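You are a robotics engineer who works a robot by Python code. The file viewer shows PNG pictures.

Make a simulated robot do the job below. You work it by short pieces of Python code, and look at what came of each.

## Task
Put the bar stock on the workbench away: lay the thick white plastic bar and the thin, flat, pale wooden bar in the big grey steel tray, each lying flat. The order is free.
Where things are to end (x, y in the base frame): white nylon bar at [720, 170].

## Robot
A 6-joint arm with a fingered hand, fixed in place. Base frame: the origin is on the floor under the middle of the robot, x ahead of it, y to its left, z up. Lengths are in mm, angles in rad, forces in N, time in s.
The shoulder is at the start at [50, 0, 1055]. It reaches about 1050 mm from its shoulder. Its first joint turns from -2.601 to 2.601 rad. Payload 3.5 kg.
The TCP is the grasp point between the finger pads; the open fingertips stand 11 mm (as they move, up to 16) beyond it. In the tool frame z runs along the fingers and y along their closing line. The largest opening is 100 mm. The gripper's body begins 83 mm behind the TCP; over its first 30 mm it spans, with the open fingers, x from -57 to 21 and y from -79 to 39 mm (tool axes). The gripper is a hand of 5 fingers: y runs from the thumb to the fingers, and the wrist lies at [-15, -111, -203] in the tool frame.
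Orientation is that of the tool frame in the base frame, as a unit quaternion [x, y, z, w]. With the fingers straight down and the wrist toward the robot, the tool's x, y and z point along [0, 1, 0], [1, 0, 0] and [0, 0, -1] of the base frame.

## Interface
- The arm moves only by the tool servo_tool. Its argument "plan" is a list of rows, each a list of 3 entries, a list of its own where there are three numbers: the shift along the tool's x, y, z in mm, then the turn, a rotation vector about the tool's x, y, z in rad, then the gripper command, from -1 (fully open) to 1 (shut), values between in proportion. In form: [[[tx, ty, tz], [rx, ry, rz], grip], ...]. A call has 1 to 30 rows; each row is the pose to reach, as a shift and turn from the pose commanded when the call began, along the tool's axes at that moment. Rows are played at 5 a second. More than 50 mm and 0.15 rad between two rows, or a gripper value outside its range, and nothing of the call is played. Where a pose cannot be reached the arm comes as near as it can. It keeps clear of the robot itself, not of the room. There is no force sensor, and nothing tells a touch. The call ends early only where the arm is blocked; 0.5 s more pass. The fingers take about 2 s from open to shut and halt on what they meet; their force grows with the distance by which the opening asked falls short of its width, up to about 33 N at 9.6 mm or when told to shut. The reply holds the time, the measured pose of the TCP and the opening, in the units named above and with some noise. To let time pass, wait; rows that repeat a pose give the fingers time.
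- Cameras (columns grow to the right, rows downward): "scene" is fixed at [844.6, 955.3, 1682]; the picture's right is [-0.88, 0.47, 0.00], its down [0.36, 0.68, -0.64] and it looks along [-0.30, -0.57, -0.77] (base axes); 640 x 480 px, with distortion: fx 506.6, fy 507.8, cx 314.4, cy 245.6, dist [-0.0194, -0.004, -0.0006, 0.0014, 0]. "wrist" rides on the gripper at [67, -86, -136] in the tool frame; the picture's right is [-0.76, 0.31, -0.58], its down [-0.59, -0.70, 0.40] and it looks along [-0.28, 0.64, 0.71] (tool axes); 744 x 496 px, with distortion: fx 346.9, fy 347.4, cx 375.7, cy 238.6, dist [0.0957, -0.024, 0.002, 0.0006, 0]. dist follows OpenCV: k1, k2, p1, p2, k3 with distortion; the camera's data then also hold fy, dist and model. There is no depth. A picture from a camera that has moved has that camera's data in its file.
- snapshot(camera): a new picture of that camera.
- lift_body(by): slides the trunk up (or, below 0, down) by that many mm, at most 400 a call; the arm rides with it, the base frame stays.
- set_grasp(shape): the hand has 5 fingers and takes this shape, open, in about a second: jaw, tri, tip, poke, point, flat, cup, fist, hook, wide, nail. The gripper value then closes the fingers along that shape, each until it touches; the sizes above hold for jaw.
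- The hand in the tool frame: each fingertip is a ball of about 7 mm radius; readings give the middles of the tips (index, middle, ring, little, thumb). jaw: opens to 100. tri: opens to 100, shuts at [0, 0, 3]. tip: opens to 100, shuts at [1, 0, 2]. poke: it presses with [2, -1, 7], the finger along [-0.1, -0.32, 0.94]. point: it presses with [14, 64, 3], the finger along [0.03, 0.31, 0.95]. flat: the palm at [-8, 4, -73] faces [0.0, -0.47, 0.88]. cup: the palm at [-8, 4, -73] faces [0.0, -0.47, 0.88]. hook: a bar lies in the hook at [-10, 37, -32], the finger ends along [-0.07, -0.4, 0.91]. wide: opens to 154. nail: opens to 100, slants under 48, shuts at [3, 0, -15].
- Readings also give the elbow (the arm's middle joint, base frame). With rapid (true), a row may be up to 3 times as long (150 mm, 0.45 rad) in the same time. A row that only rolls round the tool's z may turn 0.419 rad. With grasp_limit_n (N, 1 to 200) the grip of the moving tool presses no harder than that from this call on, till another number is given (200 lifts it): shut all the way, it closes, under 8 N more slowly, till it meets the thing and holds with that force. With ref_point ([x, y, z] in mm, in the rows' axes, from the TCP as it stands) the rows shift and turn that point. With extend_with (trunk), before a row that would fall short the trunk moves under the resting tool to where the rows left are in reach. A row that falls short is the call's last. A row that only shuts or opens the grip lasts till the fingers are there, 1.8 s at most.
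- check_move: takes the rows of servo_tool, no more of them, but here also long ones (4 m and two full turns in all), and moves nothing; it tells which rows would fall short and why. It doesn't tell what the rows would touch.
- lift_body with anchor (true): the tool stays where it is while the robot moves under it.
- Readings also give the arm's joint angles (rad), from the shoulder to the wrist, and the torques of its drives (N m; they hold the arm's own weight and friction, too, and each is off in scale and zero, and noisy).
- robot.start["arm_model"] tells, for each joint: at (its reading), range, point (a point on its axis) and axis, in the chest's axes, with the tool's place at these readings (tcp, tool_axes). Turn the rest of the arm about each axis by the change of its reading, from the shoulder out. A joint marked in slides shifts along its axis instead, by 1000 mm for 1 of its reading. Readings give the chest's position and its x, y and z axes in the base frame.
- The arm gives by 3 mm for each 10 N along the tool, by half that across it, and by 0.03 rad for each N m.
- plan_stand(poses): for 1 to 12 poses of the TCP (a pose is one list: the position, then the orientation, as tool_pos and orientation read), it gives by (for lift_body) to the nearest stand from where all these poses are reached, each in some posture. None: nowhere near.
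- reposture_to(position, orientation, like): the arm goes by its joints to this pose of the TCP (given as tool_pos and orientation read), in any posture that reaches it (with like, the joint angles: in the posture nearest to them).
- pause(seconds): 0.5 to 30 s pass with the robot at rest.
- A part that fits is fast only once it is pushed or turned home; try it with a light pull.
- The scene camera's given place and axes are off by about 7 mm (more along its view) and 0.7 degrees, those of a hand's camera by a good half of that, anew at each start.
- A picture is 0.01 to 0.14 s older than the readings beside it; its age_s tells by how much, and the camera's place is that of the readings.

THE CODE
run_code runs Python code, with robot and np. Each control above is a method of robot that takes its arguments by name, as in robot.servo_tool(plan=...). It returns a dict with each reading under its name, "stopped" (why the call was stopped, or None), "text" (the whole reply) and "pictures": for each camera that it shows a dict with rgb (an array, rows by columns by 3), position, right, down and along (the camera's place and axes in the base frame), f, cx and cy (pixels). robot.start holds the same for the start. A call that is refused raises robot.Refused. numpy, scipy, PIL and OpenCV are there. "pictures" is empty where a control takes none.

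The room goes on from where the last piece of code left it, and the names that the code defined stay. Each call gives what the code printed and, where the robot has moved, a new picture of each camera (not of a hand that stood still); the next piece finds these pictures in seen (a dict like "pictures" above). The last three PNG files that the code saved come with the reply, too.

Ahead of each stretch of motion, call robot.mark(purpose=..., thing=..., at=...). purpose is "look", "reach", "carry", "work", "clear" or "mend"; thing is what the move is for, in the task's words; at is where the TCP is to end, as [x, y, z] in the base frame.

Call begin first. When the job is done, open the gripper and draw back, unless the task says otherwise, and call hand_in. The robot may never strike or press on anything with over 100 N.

Request:
begin()

```text
The code runs in /workdir/runs/start0.
time: 0.0
tool_pos: [362.5, 501.4, 1063.0]
orientation: [0.707, 0.707, 0.0, 0.002]
opening: 99.9
shape: jaw
fingertips: [[6.8, 54.6, -0.2], [-11.1, 57.4, 4.0], [-28.5, 56.6, 0.4], [-42.3, 53.1, -21.4], [0.1, -58.4, 2.5]]
joint angles: [-1.175, 1.953, 0.0, 0.087, -0.59, -1.653, 1.033]
joint torques: [0.28, 15.13, -0.73, 10.02, -0.78, 0.35, 0.03]
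elbow: [218.3, 399.4, 1228.5]
trunk travel left (down, up): [-550.0, 160.0]
chest position: [-2.5, 1.7, 1054.9]
chest axes: [[1.0, 0.0, 0.0014], [0.0, 1.0, -0.0017], [-0.0014, 0.0017, 1.0]]
at 0 s; pictures: scene, wrist
```

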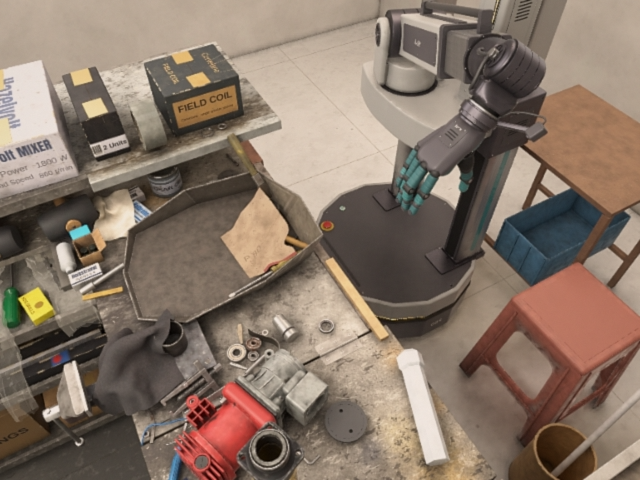

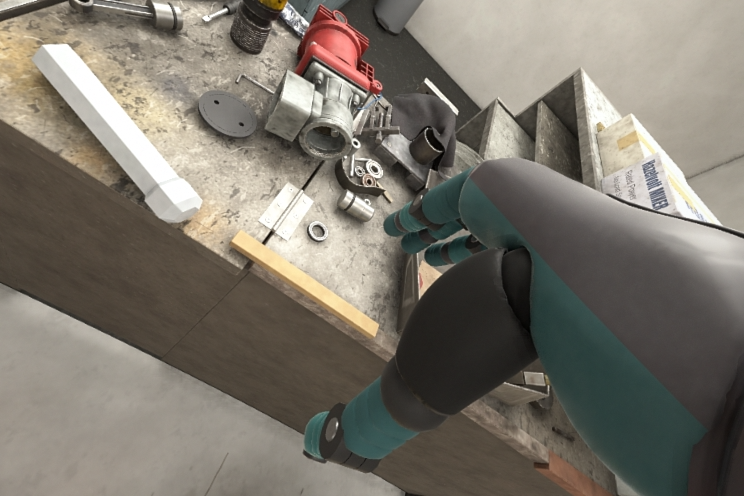

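```python
import numpy as np, cv2
from PIL import Image
s=robot.start
print({k:v for k,v in s.items() if k not in('pictures','text')})
for n,p in s['pictures'].items():
    print(n,{k:v for k,v in p.items() if k!='rgb'})
P0=s['pictures']
Image.fromarray(P0['scene']['rgb']).resize((1920,1440),Image.BICUBIC).save('scene0.png')
Image.fromarray(P0['wrist']['rgb']).resize((1860,1240),Image.BICUBIC).save('wrist0.png')
```

```text
{'stopped': None, 'time': 0.0, 'tool_pos': [362.5, 501.4, 1063.0], 'orientation': [0.707, 0.707, 0.0, 0.002], 'opening': 99.9, 'shape': 'jaw', 'fingertips': [[6.8, 54.6, -0.2], [-11.1, 57.4, 4.0], [-28.5, 56.6, 0.4], [-42.3, 53.1, -21.4], [0.1, -58.4, 2.5]], 'joint angles': [-1.175, 1.953, 0.0, 0.087, -0.59, -1.653, 1.033], 'joint torques': [0.28, 15.13, -0.73, 10.02, -0.78, 0.35, 0.03], 'elbow': [218.3, 399.4, 1228.5], 'trunk travel left (down, up)': [-550.0, 160.0], 'chest position': [-2.5, 1.7, 1054.9], 'chest axes': [[1.0, 0.0, 0.0014], [0.0, 1.0, -0.0017], [-0.0014, 0.0017, 1.0]], 'arm_model': {'at': [-1.17426, 1.95372, 0.0, 0.08692, -0.59027, -1.65335, 1.03289], 'range': [[-2.56563, 2.56563], [0.66323, 2.40855], [0.0, 0.0], [0.0, 0.33161], [-2.86234, 2.86234], [-2.00713, 2.00713], [-3.00197, 3.00197]], 'point': [[51.3, -1.6, -129.8], [51.4, -1.8, 0.2], [180.6, 305.9, 135.1], [218.9, 397.3, 175.2], [218.9, 397.3, 175.2], [254.8, 482.8, 212.6], [293.8, 482.9, 160.7]], 'axis': [[-0.0014, 0.0017, -1.0], [0.9224, -0.3862, -0.0019], [0.0, 0.0, 0.0], [0.3588, 0.8549, 0.3747], [0.3588, 0.8549, 0.3747], [0.6867, -0.5136, 0.5144], [0.6005, 0.0021, -0.7996]], 'slides': [False, False, False, True, False, False, False], 'tcp': [365.7, 498.3, 9.6], 'tool_axes': [[-0.0001, 1.0, 0.0025], [1.0, 0.0001, -0.0017], [-0.0017, 0.0025, -1.0]]}}
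scene {'position': array([ 844.6,  955.3, 1682. ]), 'right': array([-0.8828,  0.4697,  0.    ]), 'down': array([ 0.3597,  0.6761, -0.643 ]), 'along': array([-0.302 , -0.5677, -0.7658]), 'f': 506.6, 'cx': 314.4, 'cy': 245.6, 'fy': 507.8, 'dist': array([-0.0194, -0.004 , -0.0006,  0.0014,  0.    ]), 'model': 'radial', 'age_s': 0.042}
wrist {'position': array([ 276.6,  568.9, 1200.3]), 'right': array([ 0.3051, -0.7559,  0.5792]), 'down': array([-0.7028, -0.5892, -0.3987]), 'along': array([ 0.6427, -0.2855, -0.711 ]), 'f': 346.9, 'cx': 375.7, 'cy': 238.6, 'fy': 347.4, 'dist': array([ 0.0957, -0.024 ,  0.002 ,  0.0006,  0.    ]), 'model': 'radial', 'age_s': 0.024}
at 0 s; pictures: scene0.png, wrist0.png
```

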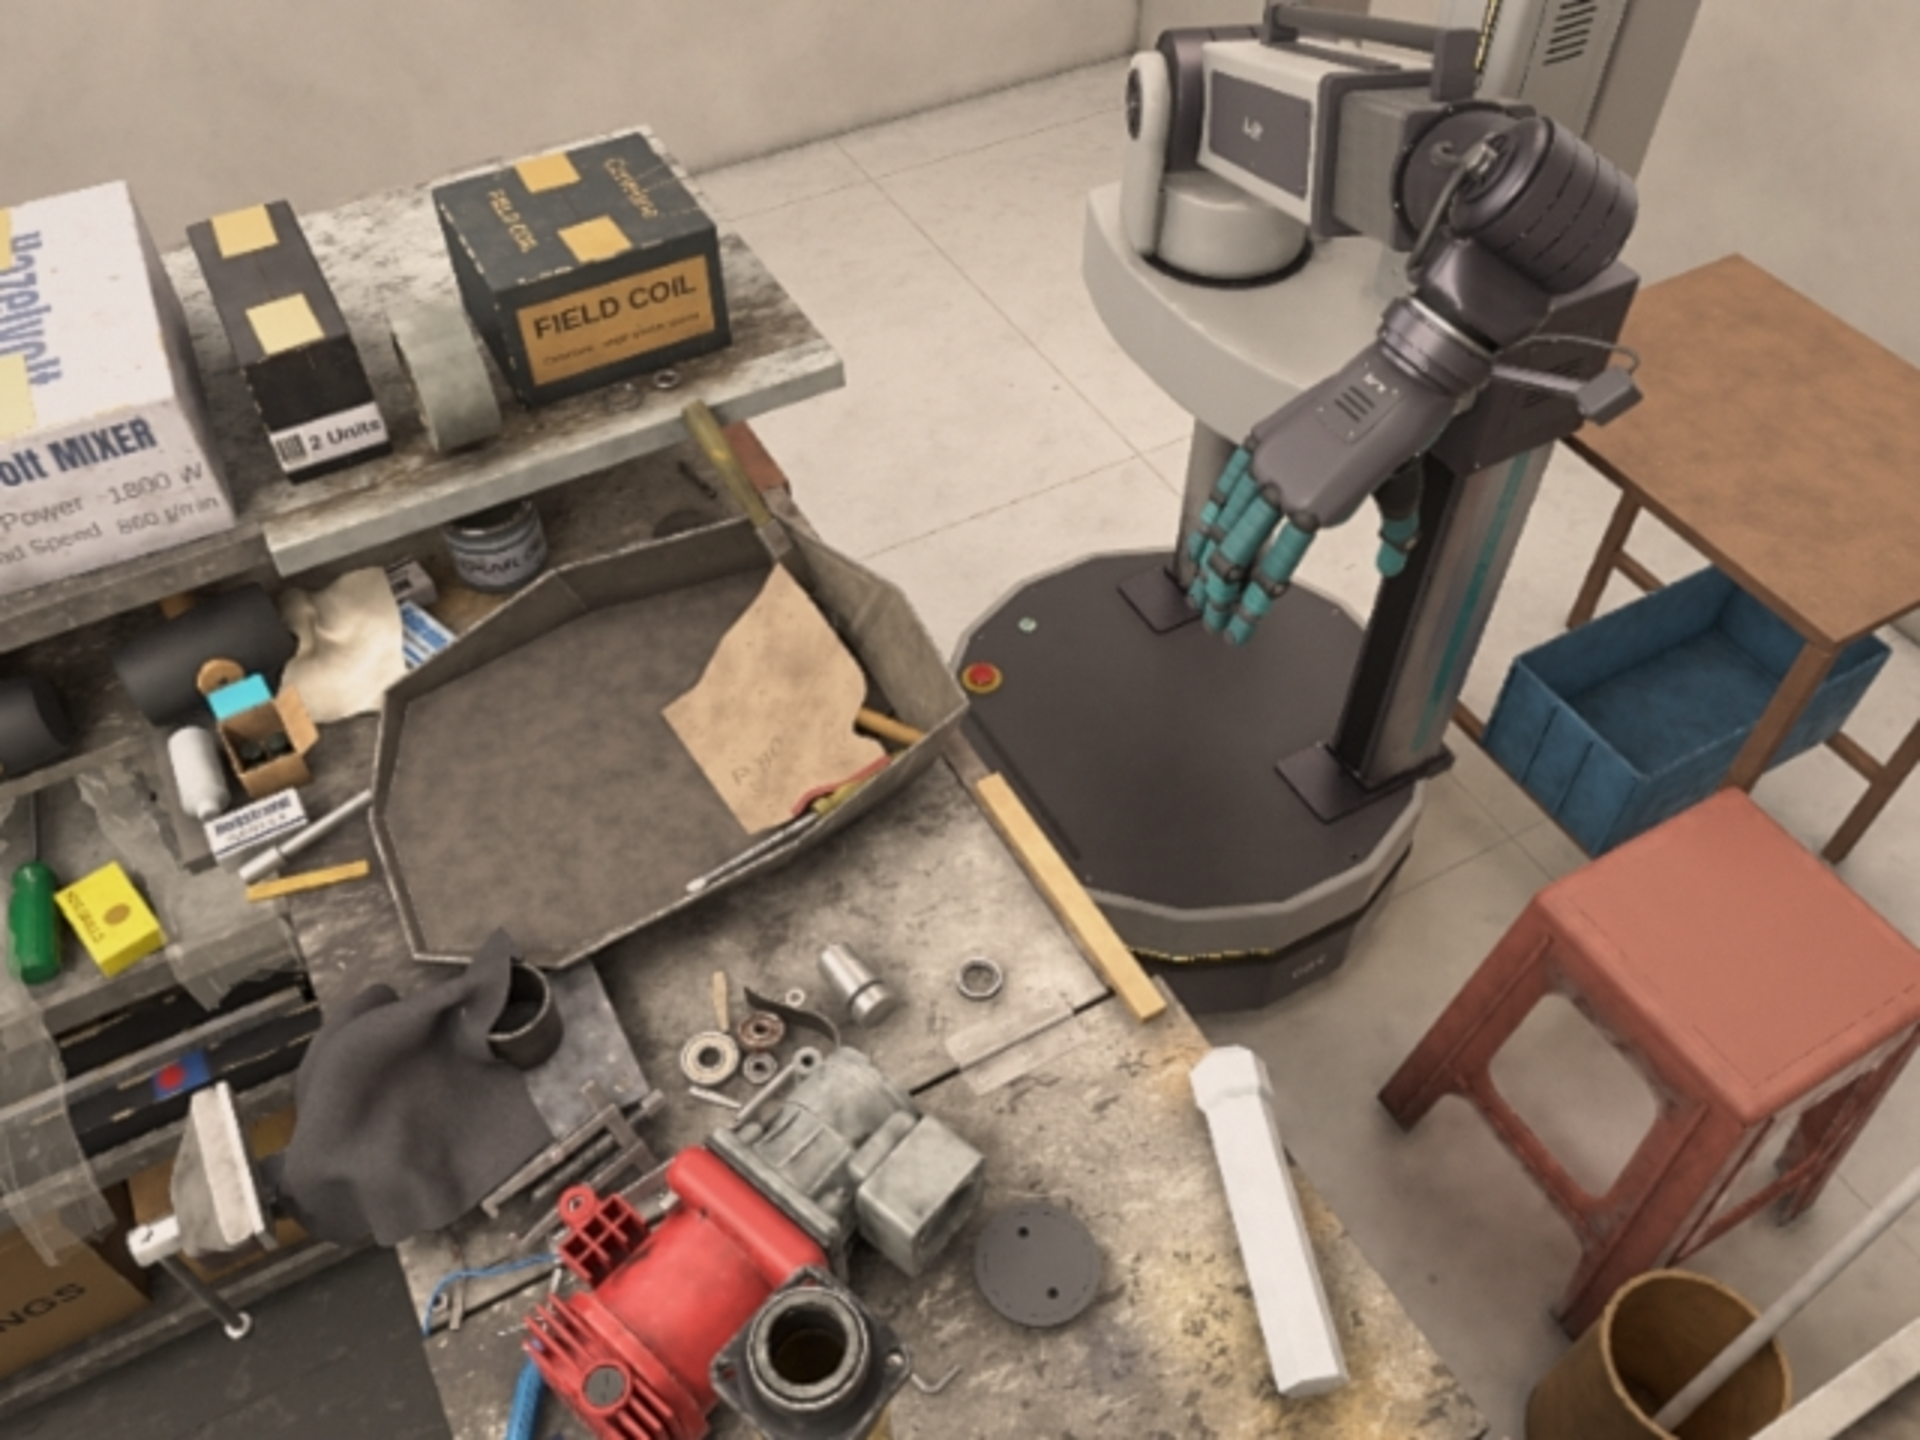

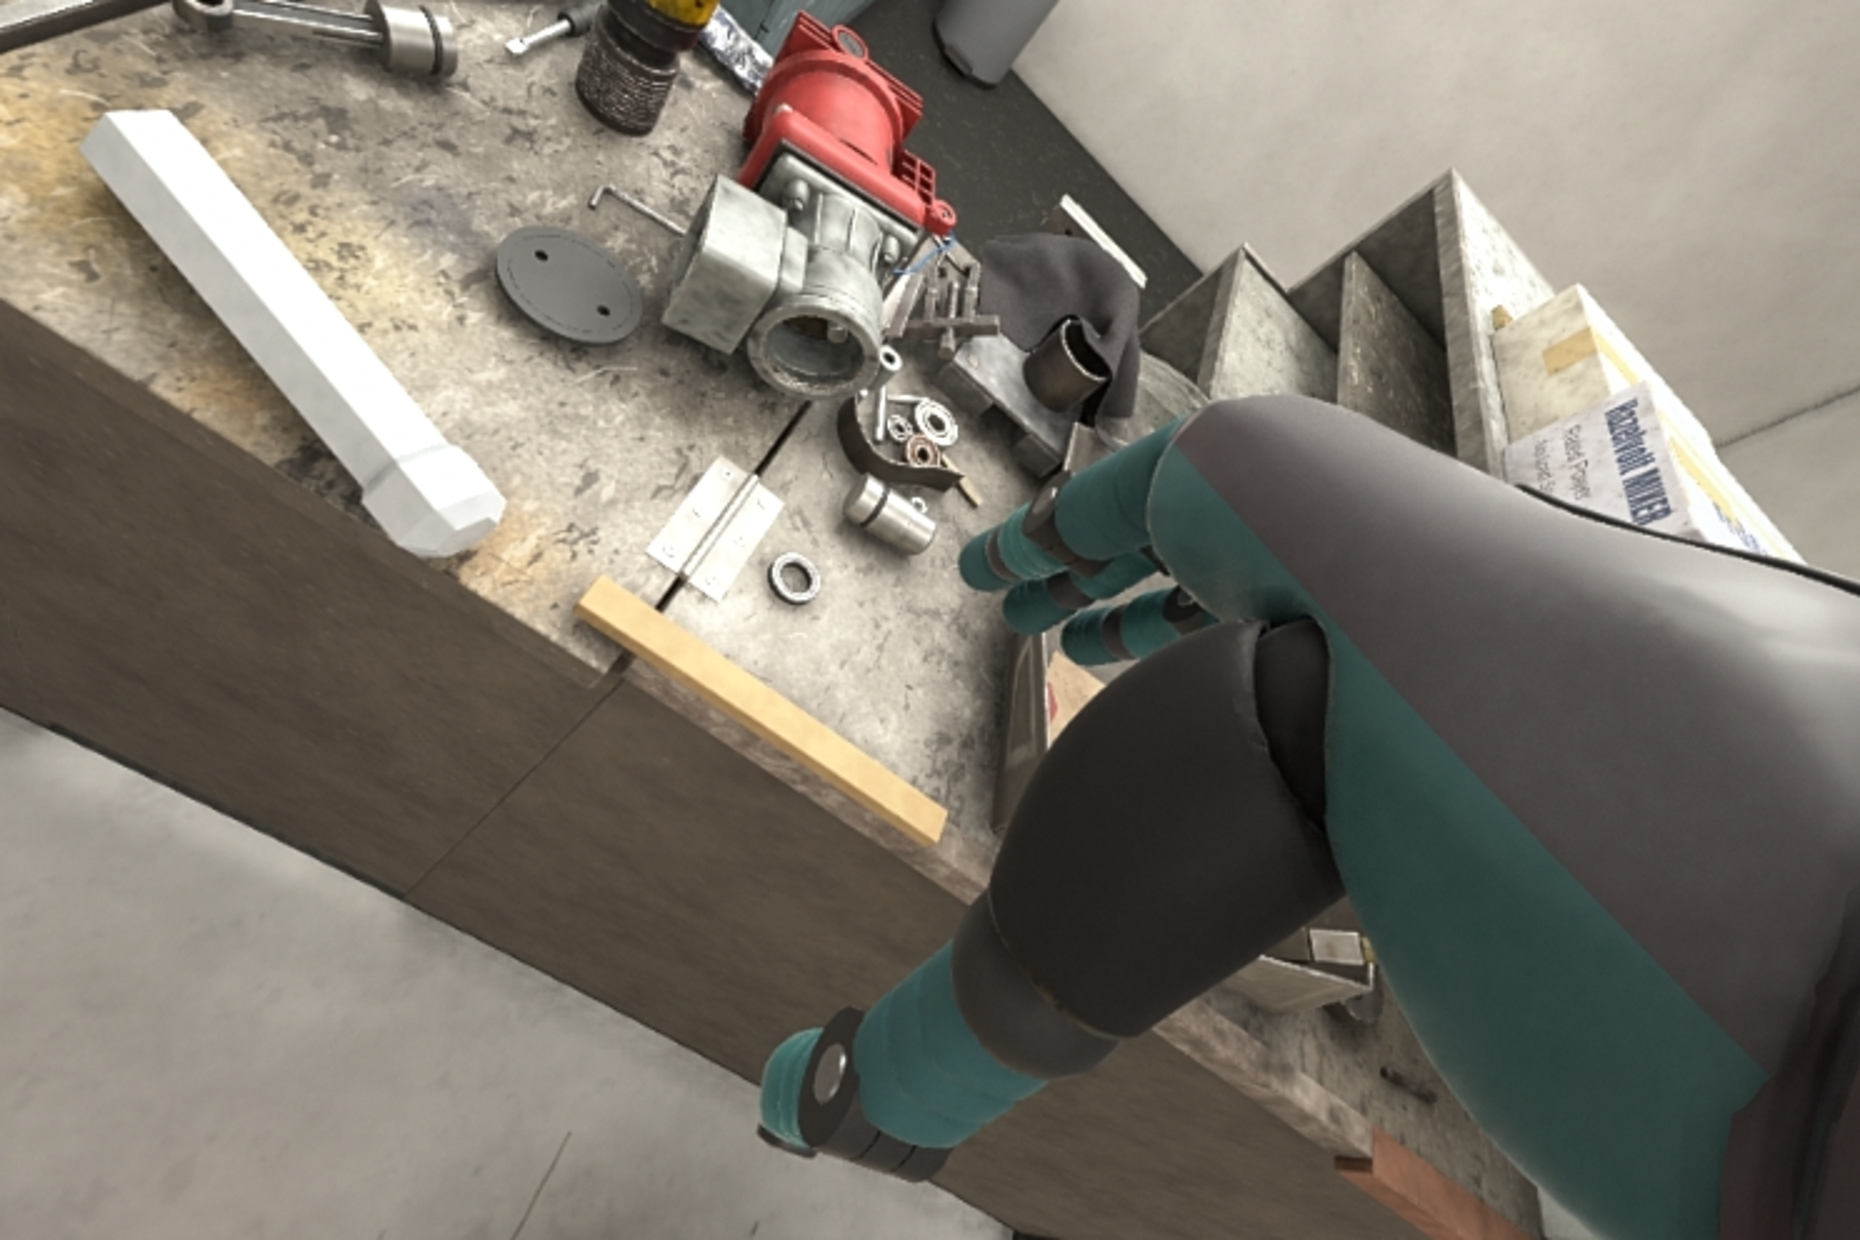

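```python
from scipy.spatial.transform import Rotation as Rot
from PIL import ImageDraw
def K(p): return np.array([[p['f'],0,p['cx']],[0,p.get('fy',p['f']),p['cy']],[0,0,1.]])
def Rc(p):
    M=np.array([p['right'],p['down'],p['along']]).T
    U,_,Vt=np.linalg.svd(M); return U@Vt
def ray(p,uv):
    xy=cv2.undistortPoints(np.array([[uv]],float),K(p),np.array(p['dist']))[0,0]
    d=Rc(p)@np.array([xy[0],xy[1],1]); return np.array(p['position'],float),d/np.linalg.norm(d)
def proj(p,X):
    X=np.atleast_2d(np.array(X,float)); Y=(X-p['position'])@Rc(p)
    return cv2.projectPoints(Y,np.zeros(3),np.zeros(3),K(p),np.array(p['dist']))[0][:,0]
def onz(p,uv,z):
    o,d=ray(p,uv); return o+d*(z-o[2])/d[2]
def tri(*obs):
    A=np.zeros((3,3));b=np.zeros(3);rs=[]
    for p,uv in obs:
        o,d=ray(p,uv);M=np.eye(3)-np.outer(d,d);A+=M;b+=M@o;rs.append((o,M))
    X=np.linalg.solve(A,b); return X.round(1),[round(np.linalg.norm(M@(X-o)),1) for o,M in rs]
def crop(p,box,sc,name,pts=None,step=10):
    x0,y0,x1,y1=box
    im=Image.fromarray(p['rgb']).crop(box).resize(((x1-x0)*sc,(y1-y0)*sc),Image.BICUBIC)
    d=ImageDraw.Draw(im)
    for x in range((x0//step+1)*step,x1,step):
        X=(x-x0+.5)*sc; d.line([X,0,X,8],fill='cyan'); d.text((X+2,8),str(x),fill='cyan')
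    for y in range((y0//step+1)*step,y1,step):
        Y=(y-y0+.5)*sc; d.line([0,Y,8,Y],fill='cyan'); d.text((10,Y-5),str(y),fill='cyan')
    if pts is not None:
        for u,v in pts:
            X=(u-x0+.5)*sc;Y=(v-y0+.5)*sc; d.ellipse([X-3,Y-3,X+3,Y+3],outline='red',width=2)
    im.save(name)
S0,W0=P0['scene'],P0['wrist']
su=lambda x,y:((x+.5)/3-.5,(y+.5)/3-.5)
wu=lambda x,y:((x+.5)/2.5-.5,(y+.5)/2.5-.5)
for n,a,b in [('ring',(980,975),(795,577)),('hole1',(1023,1231),(603,311)),('hole2',(1052,1293),(542,255)),('bearing',(710,1055),(935,421)),('bearing2',(760,1028),(922,453)),('hexkey',(960,1368),(595,207))]:
    print(n,tri((S0,su(*a)),(W0,wu(*b))))
crop(S0,(300,230,480,480),6,'a.png')
crop(W0,(10,20,230,240),6,'b.png')
crop(W0,(210,200,410,360),7,'c.png')
```

```text
ring (array([575.4, 498.3, 807.3]), [np.float64(1.1), np.float64(1.1)])
hole1 (array([639.4, 664.1, 812.5]), [np.float64(2.3), np.float64(2.3)])
hole2 (array([643.3, 703.3, 812.7]), [np.float64(2.8), np.float64(2.8)])
bearing (array([757.1, 470.6, 810.7]), [np.float64(1.3), np.float64(1.3)])
bearing2 (array([721.2, 468.3, 811.6]), [np.float64(1.2), np.float64(1.2)])
hexkey (array([708.8, 711.2, 802.7]), [np.float64(4.4), np.float64(4.4)])
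at 0 s; pictures: a.png, b.png, c.png
```

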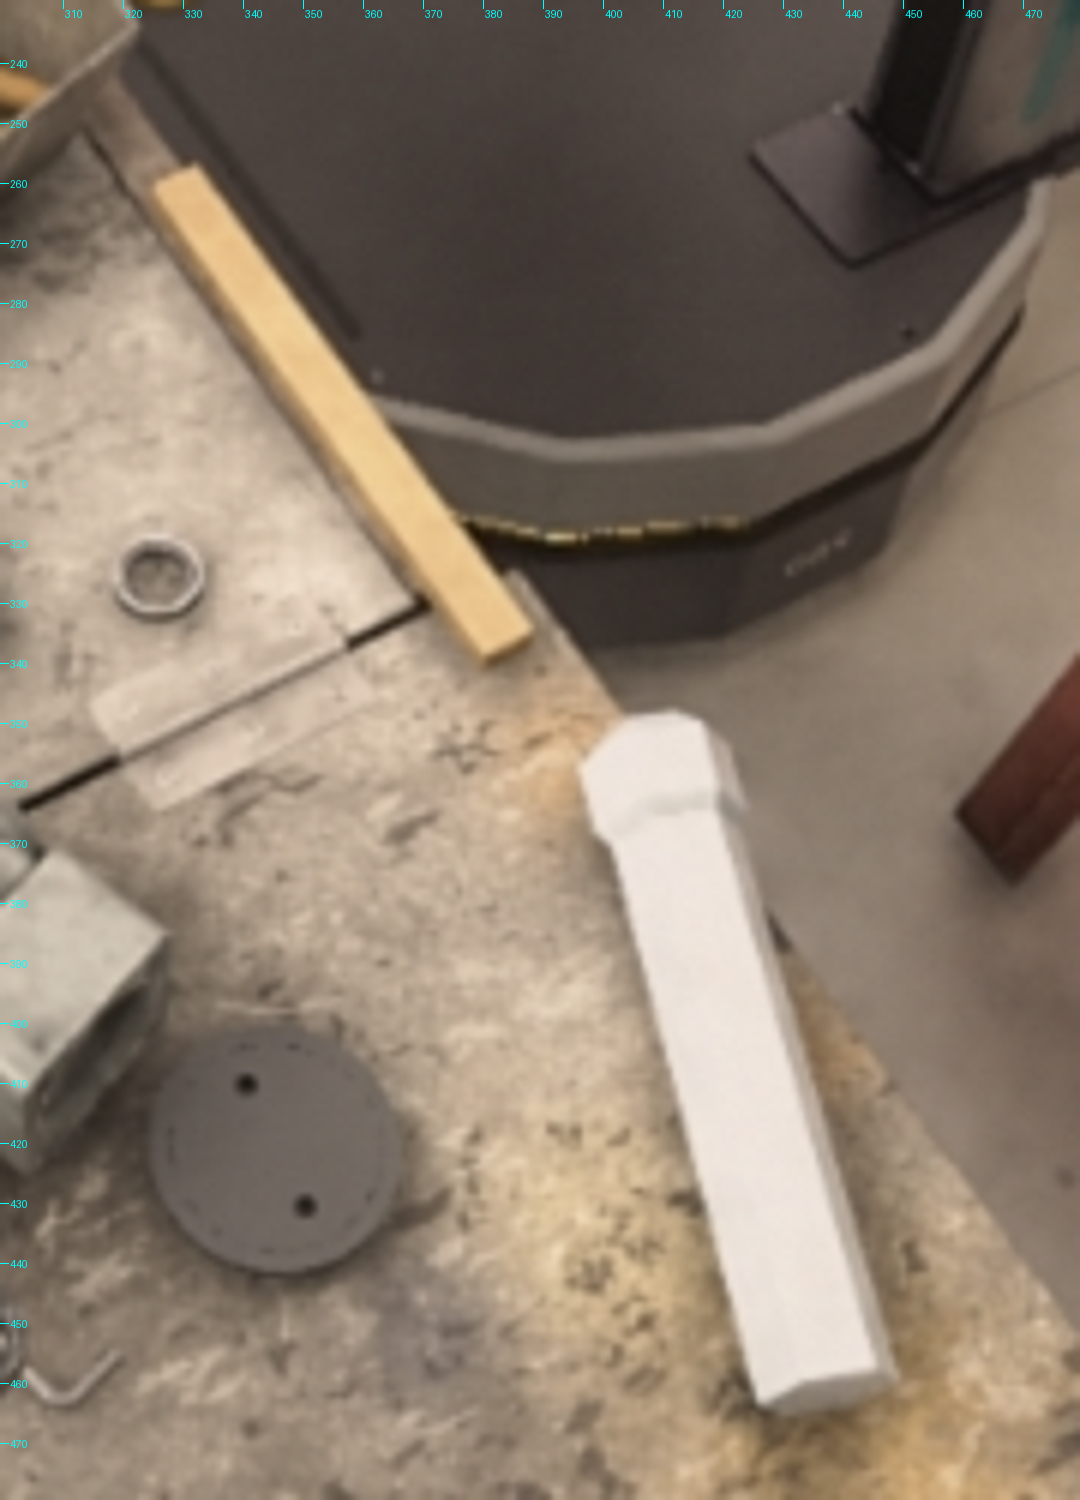

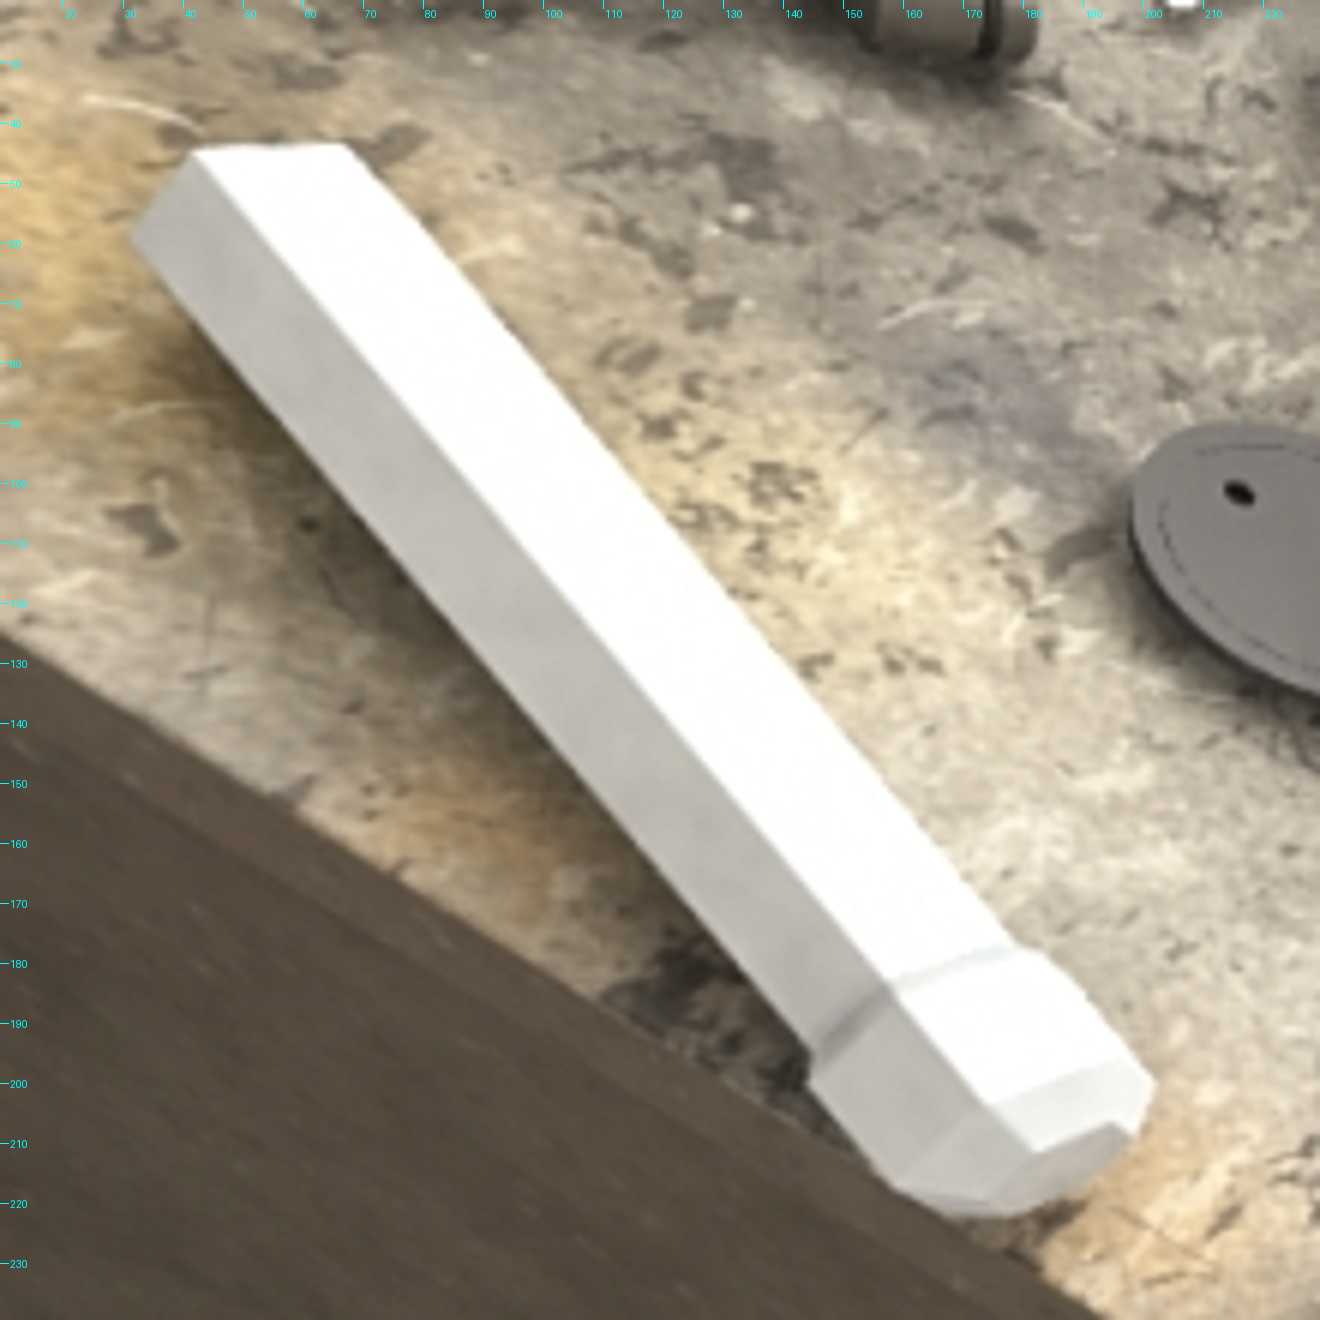

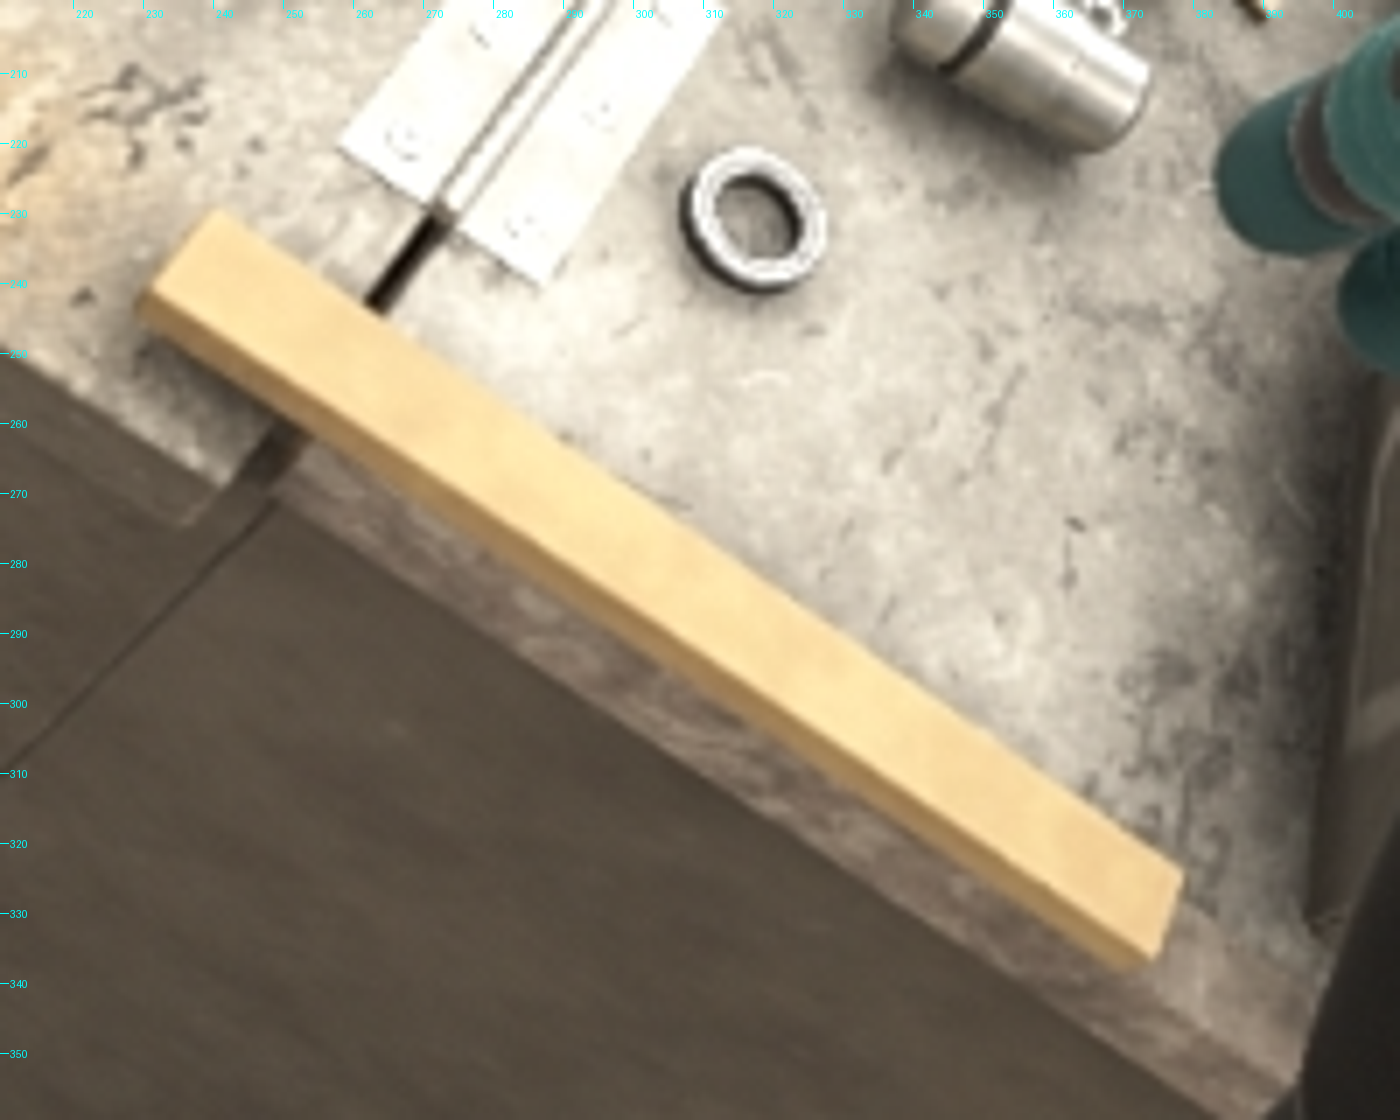

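```python
def cp(box,sc): return lambda x,y:(box[0]+(x+.5)/sc-.5,box[1]+(y+.5)/sc-.5)
a=cp((300,230),6);b=cp((10,20),6);c=cp((210,200),7)
pairs=[('w far +x',a(152,184),c(1184,874)),('w far -x',a(196,163),c(1157,958)),('w near +x',a(483,655),c(218,207)),('w near -x',a(531,629),c(150,287)),
('white end top1',a(872,1367),b(193,152)),('white end -x',a(898,1380),b(128,234)),('white end +x',a(757,1404),b(345,145)),('white head',a(718,795),b(895,988)),('white head2',a(708,730),b(990,1104)),
('hinge',a(158,810),wu(720,455)),('gap',a(348,642),c(440,214)),('bench corner',a(515,570),c(225,487)),('spot',a(460,745),c(155,108))]
for n,u,v in pairs: print(n,tri((S0,u),(W0,v)))
for z in (800,):
  for n,u in [('floor',(580,610)),('f',(400,770)),('f',(430,940)),('f',(770,565)),('paper',(665,712)),('paper',(750,830)),('paper',(780,565)),('paper',(865,680))]:
    print(n,u,onz(S0,su(*u),805).round())
for z in (850,870,890):
  print(z,[onz(S0,su(*u),z).round()[:2].tolist() for u in [(385,690),(372,810),(415,958),(560,965),(790,850),(968,705),(895,590),(780,510),(555,570)]])
print(proj(S0,[[720,170,805],[720,170,850]])*3)
crop(S0,(110,120,340,340),6,'a.png')
```

```text
w far +x (array([502.4, 360.6, 816.2]), [np.float64(0.3), np.float64(0.3)])
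w far -x (array([484. , 360.5, 817.1]), [np.float64(0.1), np.float64(0.1)])
w near +x (array([502.1, 579.1, 816.7]), [np.float64(1.7), np.float64(1.7)])
w near -x (array([483. , 578.9, 816.8]), [np.float64(1.2), np.float64(1.2)])
white end top1 (array([536.5, 820.3, 836.6]), [np.float64(2.6), np.float64(2.6)])
white end -x (array([527. , 823.7, 821. ]), [np.float64(3.1), np.float64(3.1)])
white end +x (array([564.2, 815.4, 828.4]), [np.float64(1.5), np.float64(1.5)])
white head (array([476.6, 664.2, 843.6]), [np.float64(2.2), np.float64(2.2)])
white head2 (array([467.2, 643.4, 843.8]), [np.float64(3.9), np.float64(3.9)])
hinge (array([617.1, 571.1, 802.4]), [np.float64(2.0), np.float64(2.0)])
gap (array([533.7, 548.9, 804.9]), [np.float64(1.8), np.float64(1.8)])
bench corner (array([468.6, 550.2, 800.5]), [np.float64(1.4), np.float64(1.4)])
spot (array([520.3, 597.3, 802. ]), [np.float64(1.2), np.float64(1.2)])
floor (580, 610) [696.  47. 805.]
f (400, 770) [871. 143. 805.]
f (430, 940) [892. 299. 805.]
f (770, 565) [539.  71. 805.]
paper (665, 712) [675. 182. 805.]
paper (750, 830) [662. 316. 805.]
paper (780, 565) [531.  75. 805.]
paper (865, 680) [526. 225. 805.]
850 [[859.0, 104.0], [896.0, 210.0], [902.0, 342.0], [821.0, 390.0], [654.0, 377.0], [487.0, 319.0], [480.0, 188.0], [521.0, 61.0], [707.0, 42.0]]
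870 [[859.0, 125.0], [895.0, 228.0], [900.0, 356.0], [822.0, 404.0], [659.0, 391.0], [495.0, 335.0], [489.0, 207.0], [529.0, 83.0], [710.0, 64.0]]
890 [[858.0, 145.0], [893.0, 246.0], [899.0, 371.0], [822.0, 417.0], [664.0, 405.0], [504.0, 350.0], [497.0, 225.0], [537.0, 104.0], [713.0, 86.0]]
[[603.28401503 721.18689283]
 [592.86192266 681.4341618 ]]
at 0 s; pictures: a.png
```

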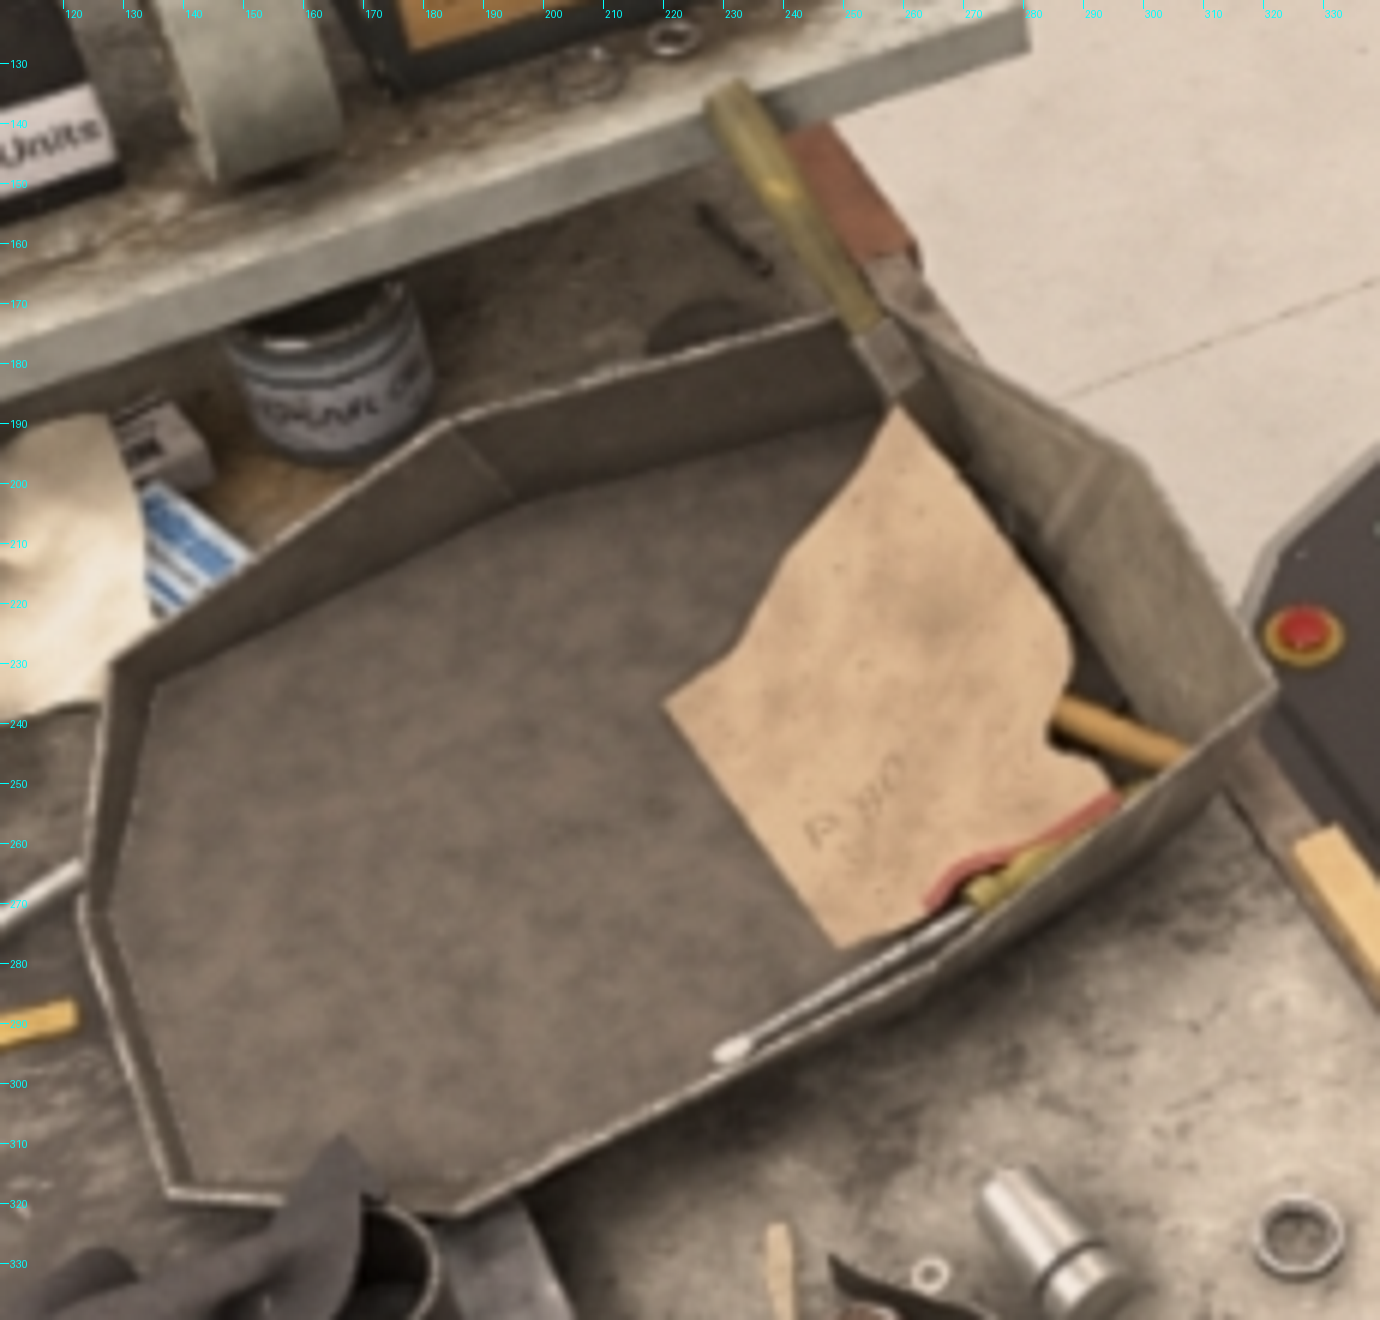

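```python
def avg(cam,n=6):
    ps=[robot.snapshot(camera=cam)['pictures'][cam] for _ in range(n)]
    p=dict(ps[-1]); p['rgb']=np.mean([q['rgb'].astype(float) for q in ps],0); return p
def enh(p,lo,hi):
    q=dict(p); q['rgb']=np.clip((p['rgb'].astype(float)-lo)/(hi-lo)*255,0,255).astype(np.uint8); return q
Sa=avg('scene');Wa=avg('wrist')
crop(enh(Sa,150,245),(380,335,470,475),10,'a.png')
crop(enh(Wa,170,256),(10,20,230,240),6,'b.png')
crop(enh(Wa,0,255),(380,50,744,496),3,'c.png',step=20)
print(Wa['position'],W0['position'],Wa['along'])
```

```text
[ 276.6  568.9 1200.3] [ 276.6  568.9 1200.3] [ 0.6427 -0.2855 -0.711 ]
at 0 s; pictures: a.png, b.png, c.png
```

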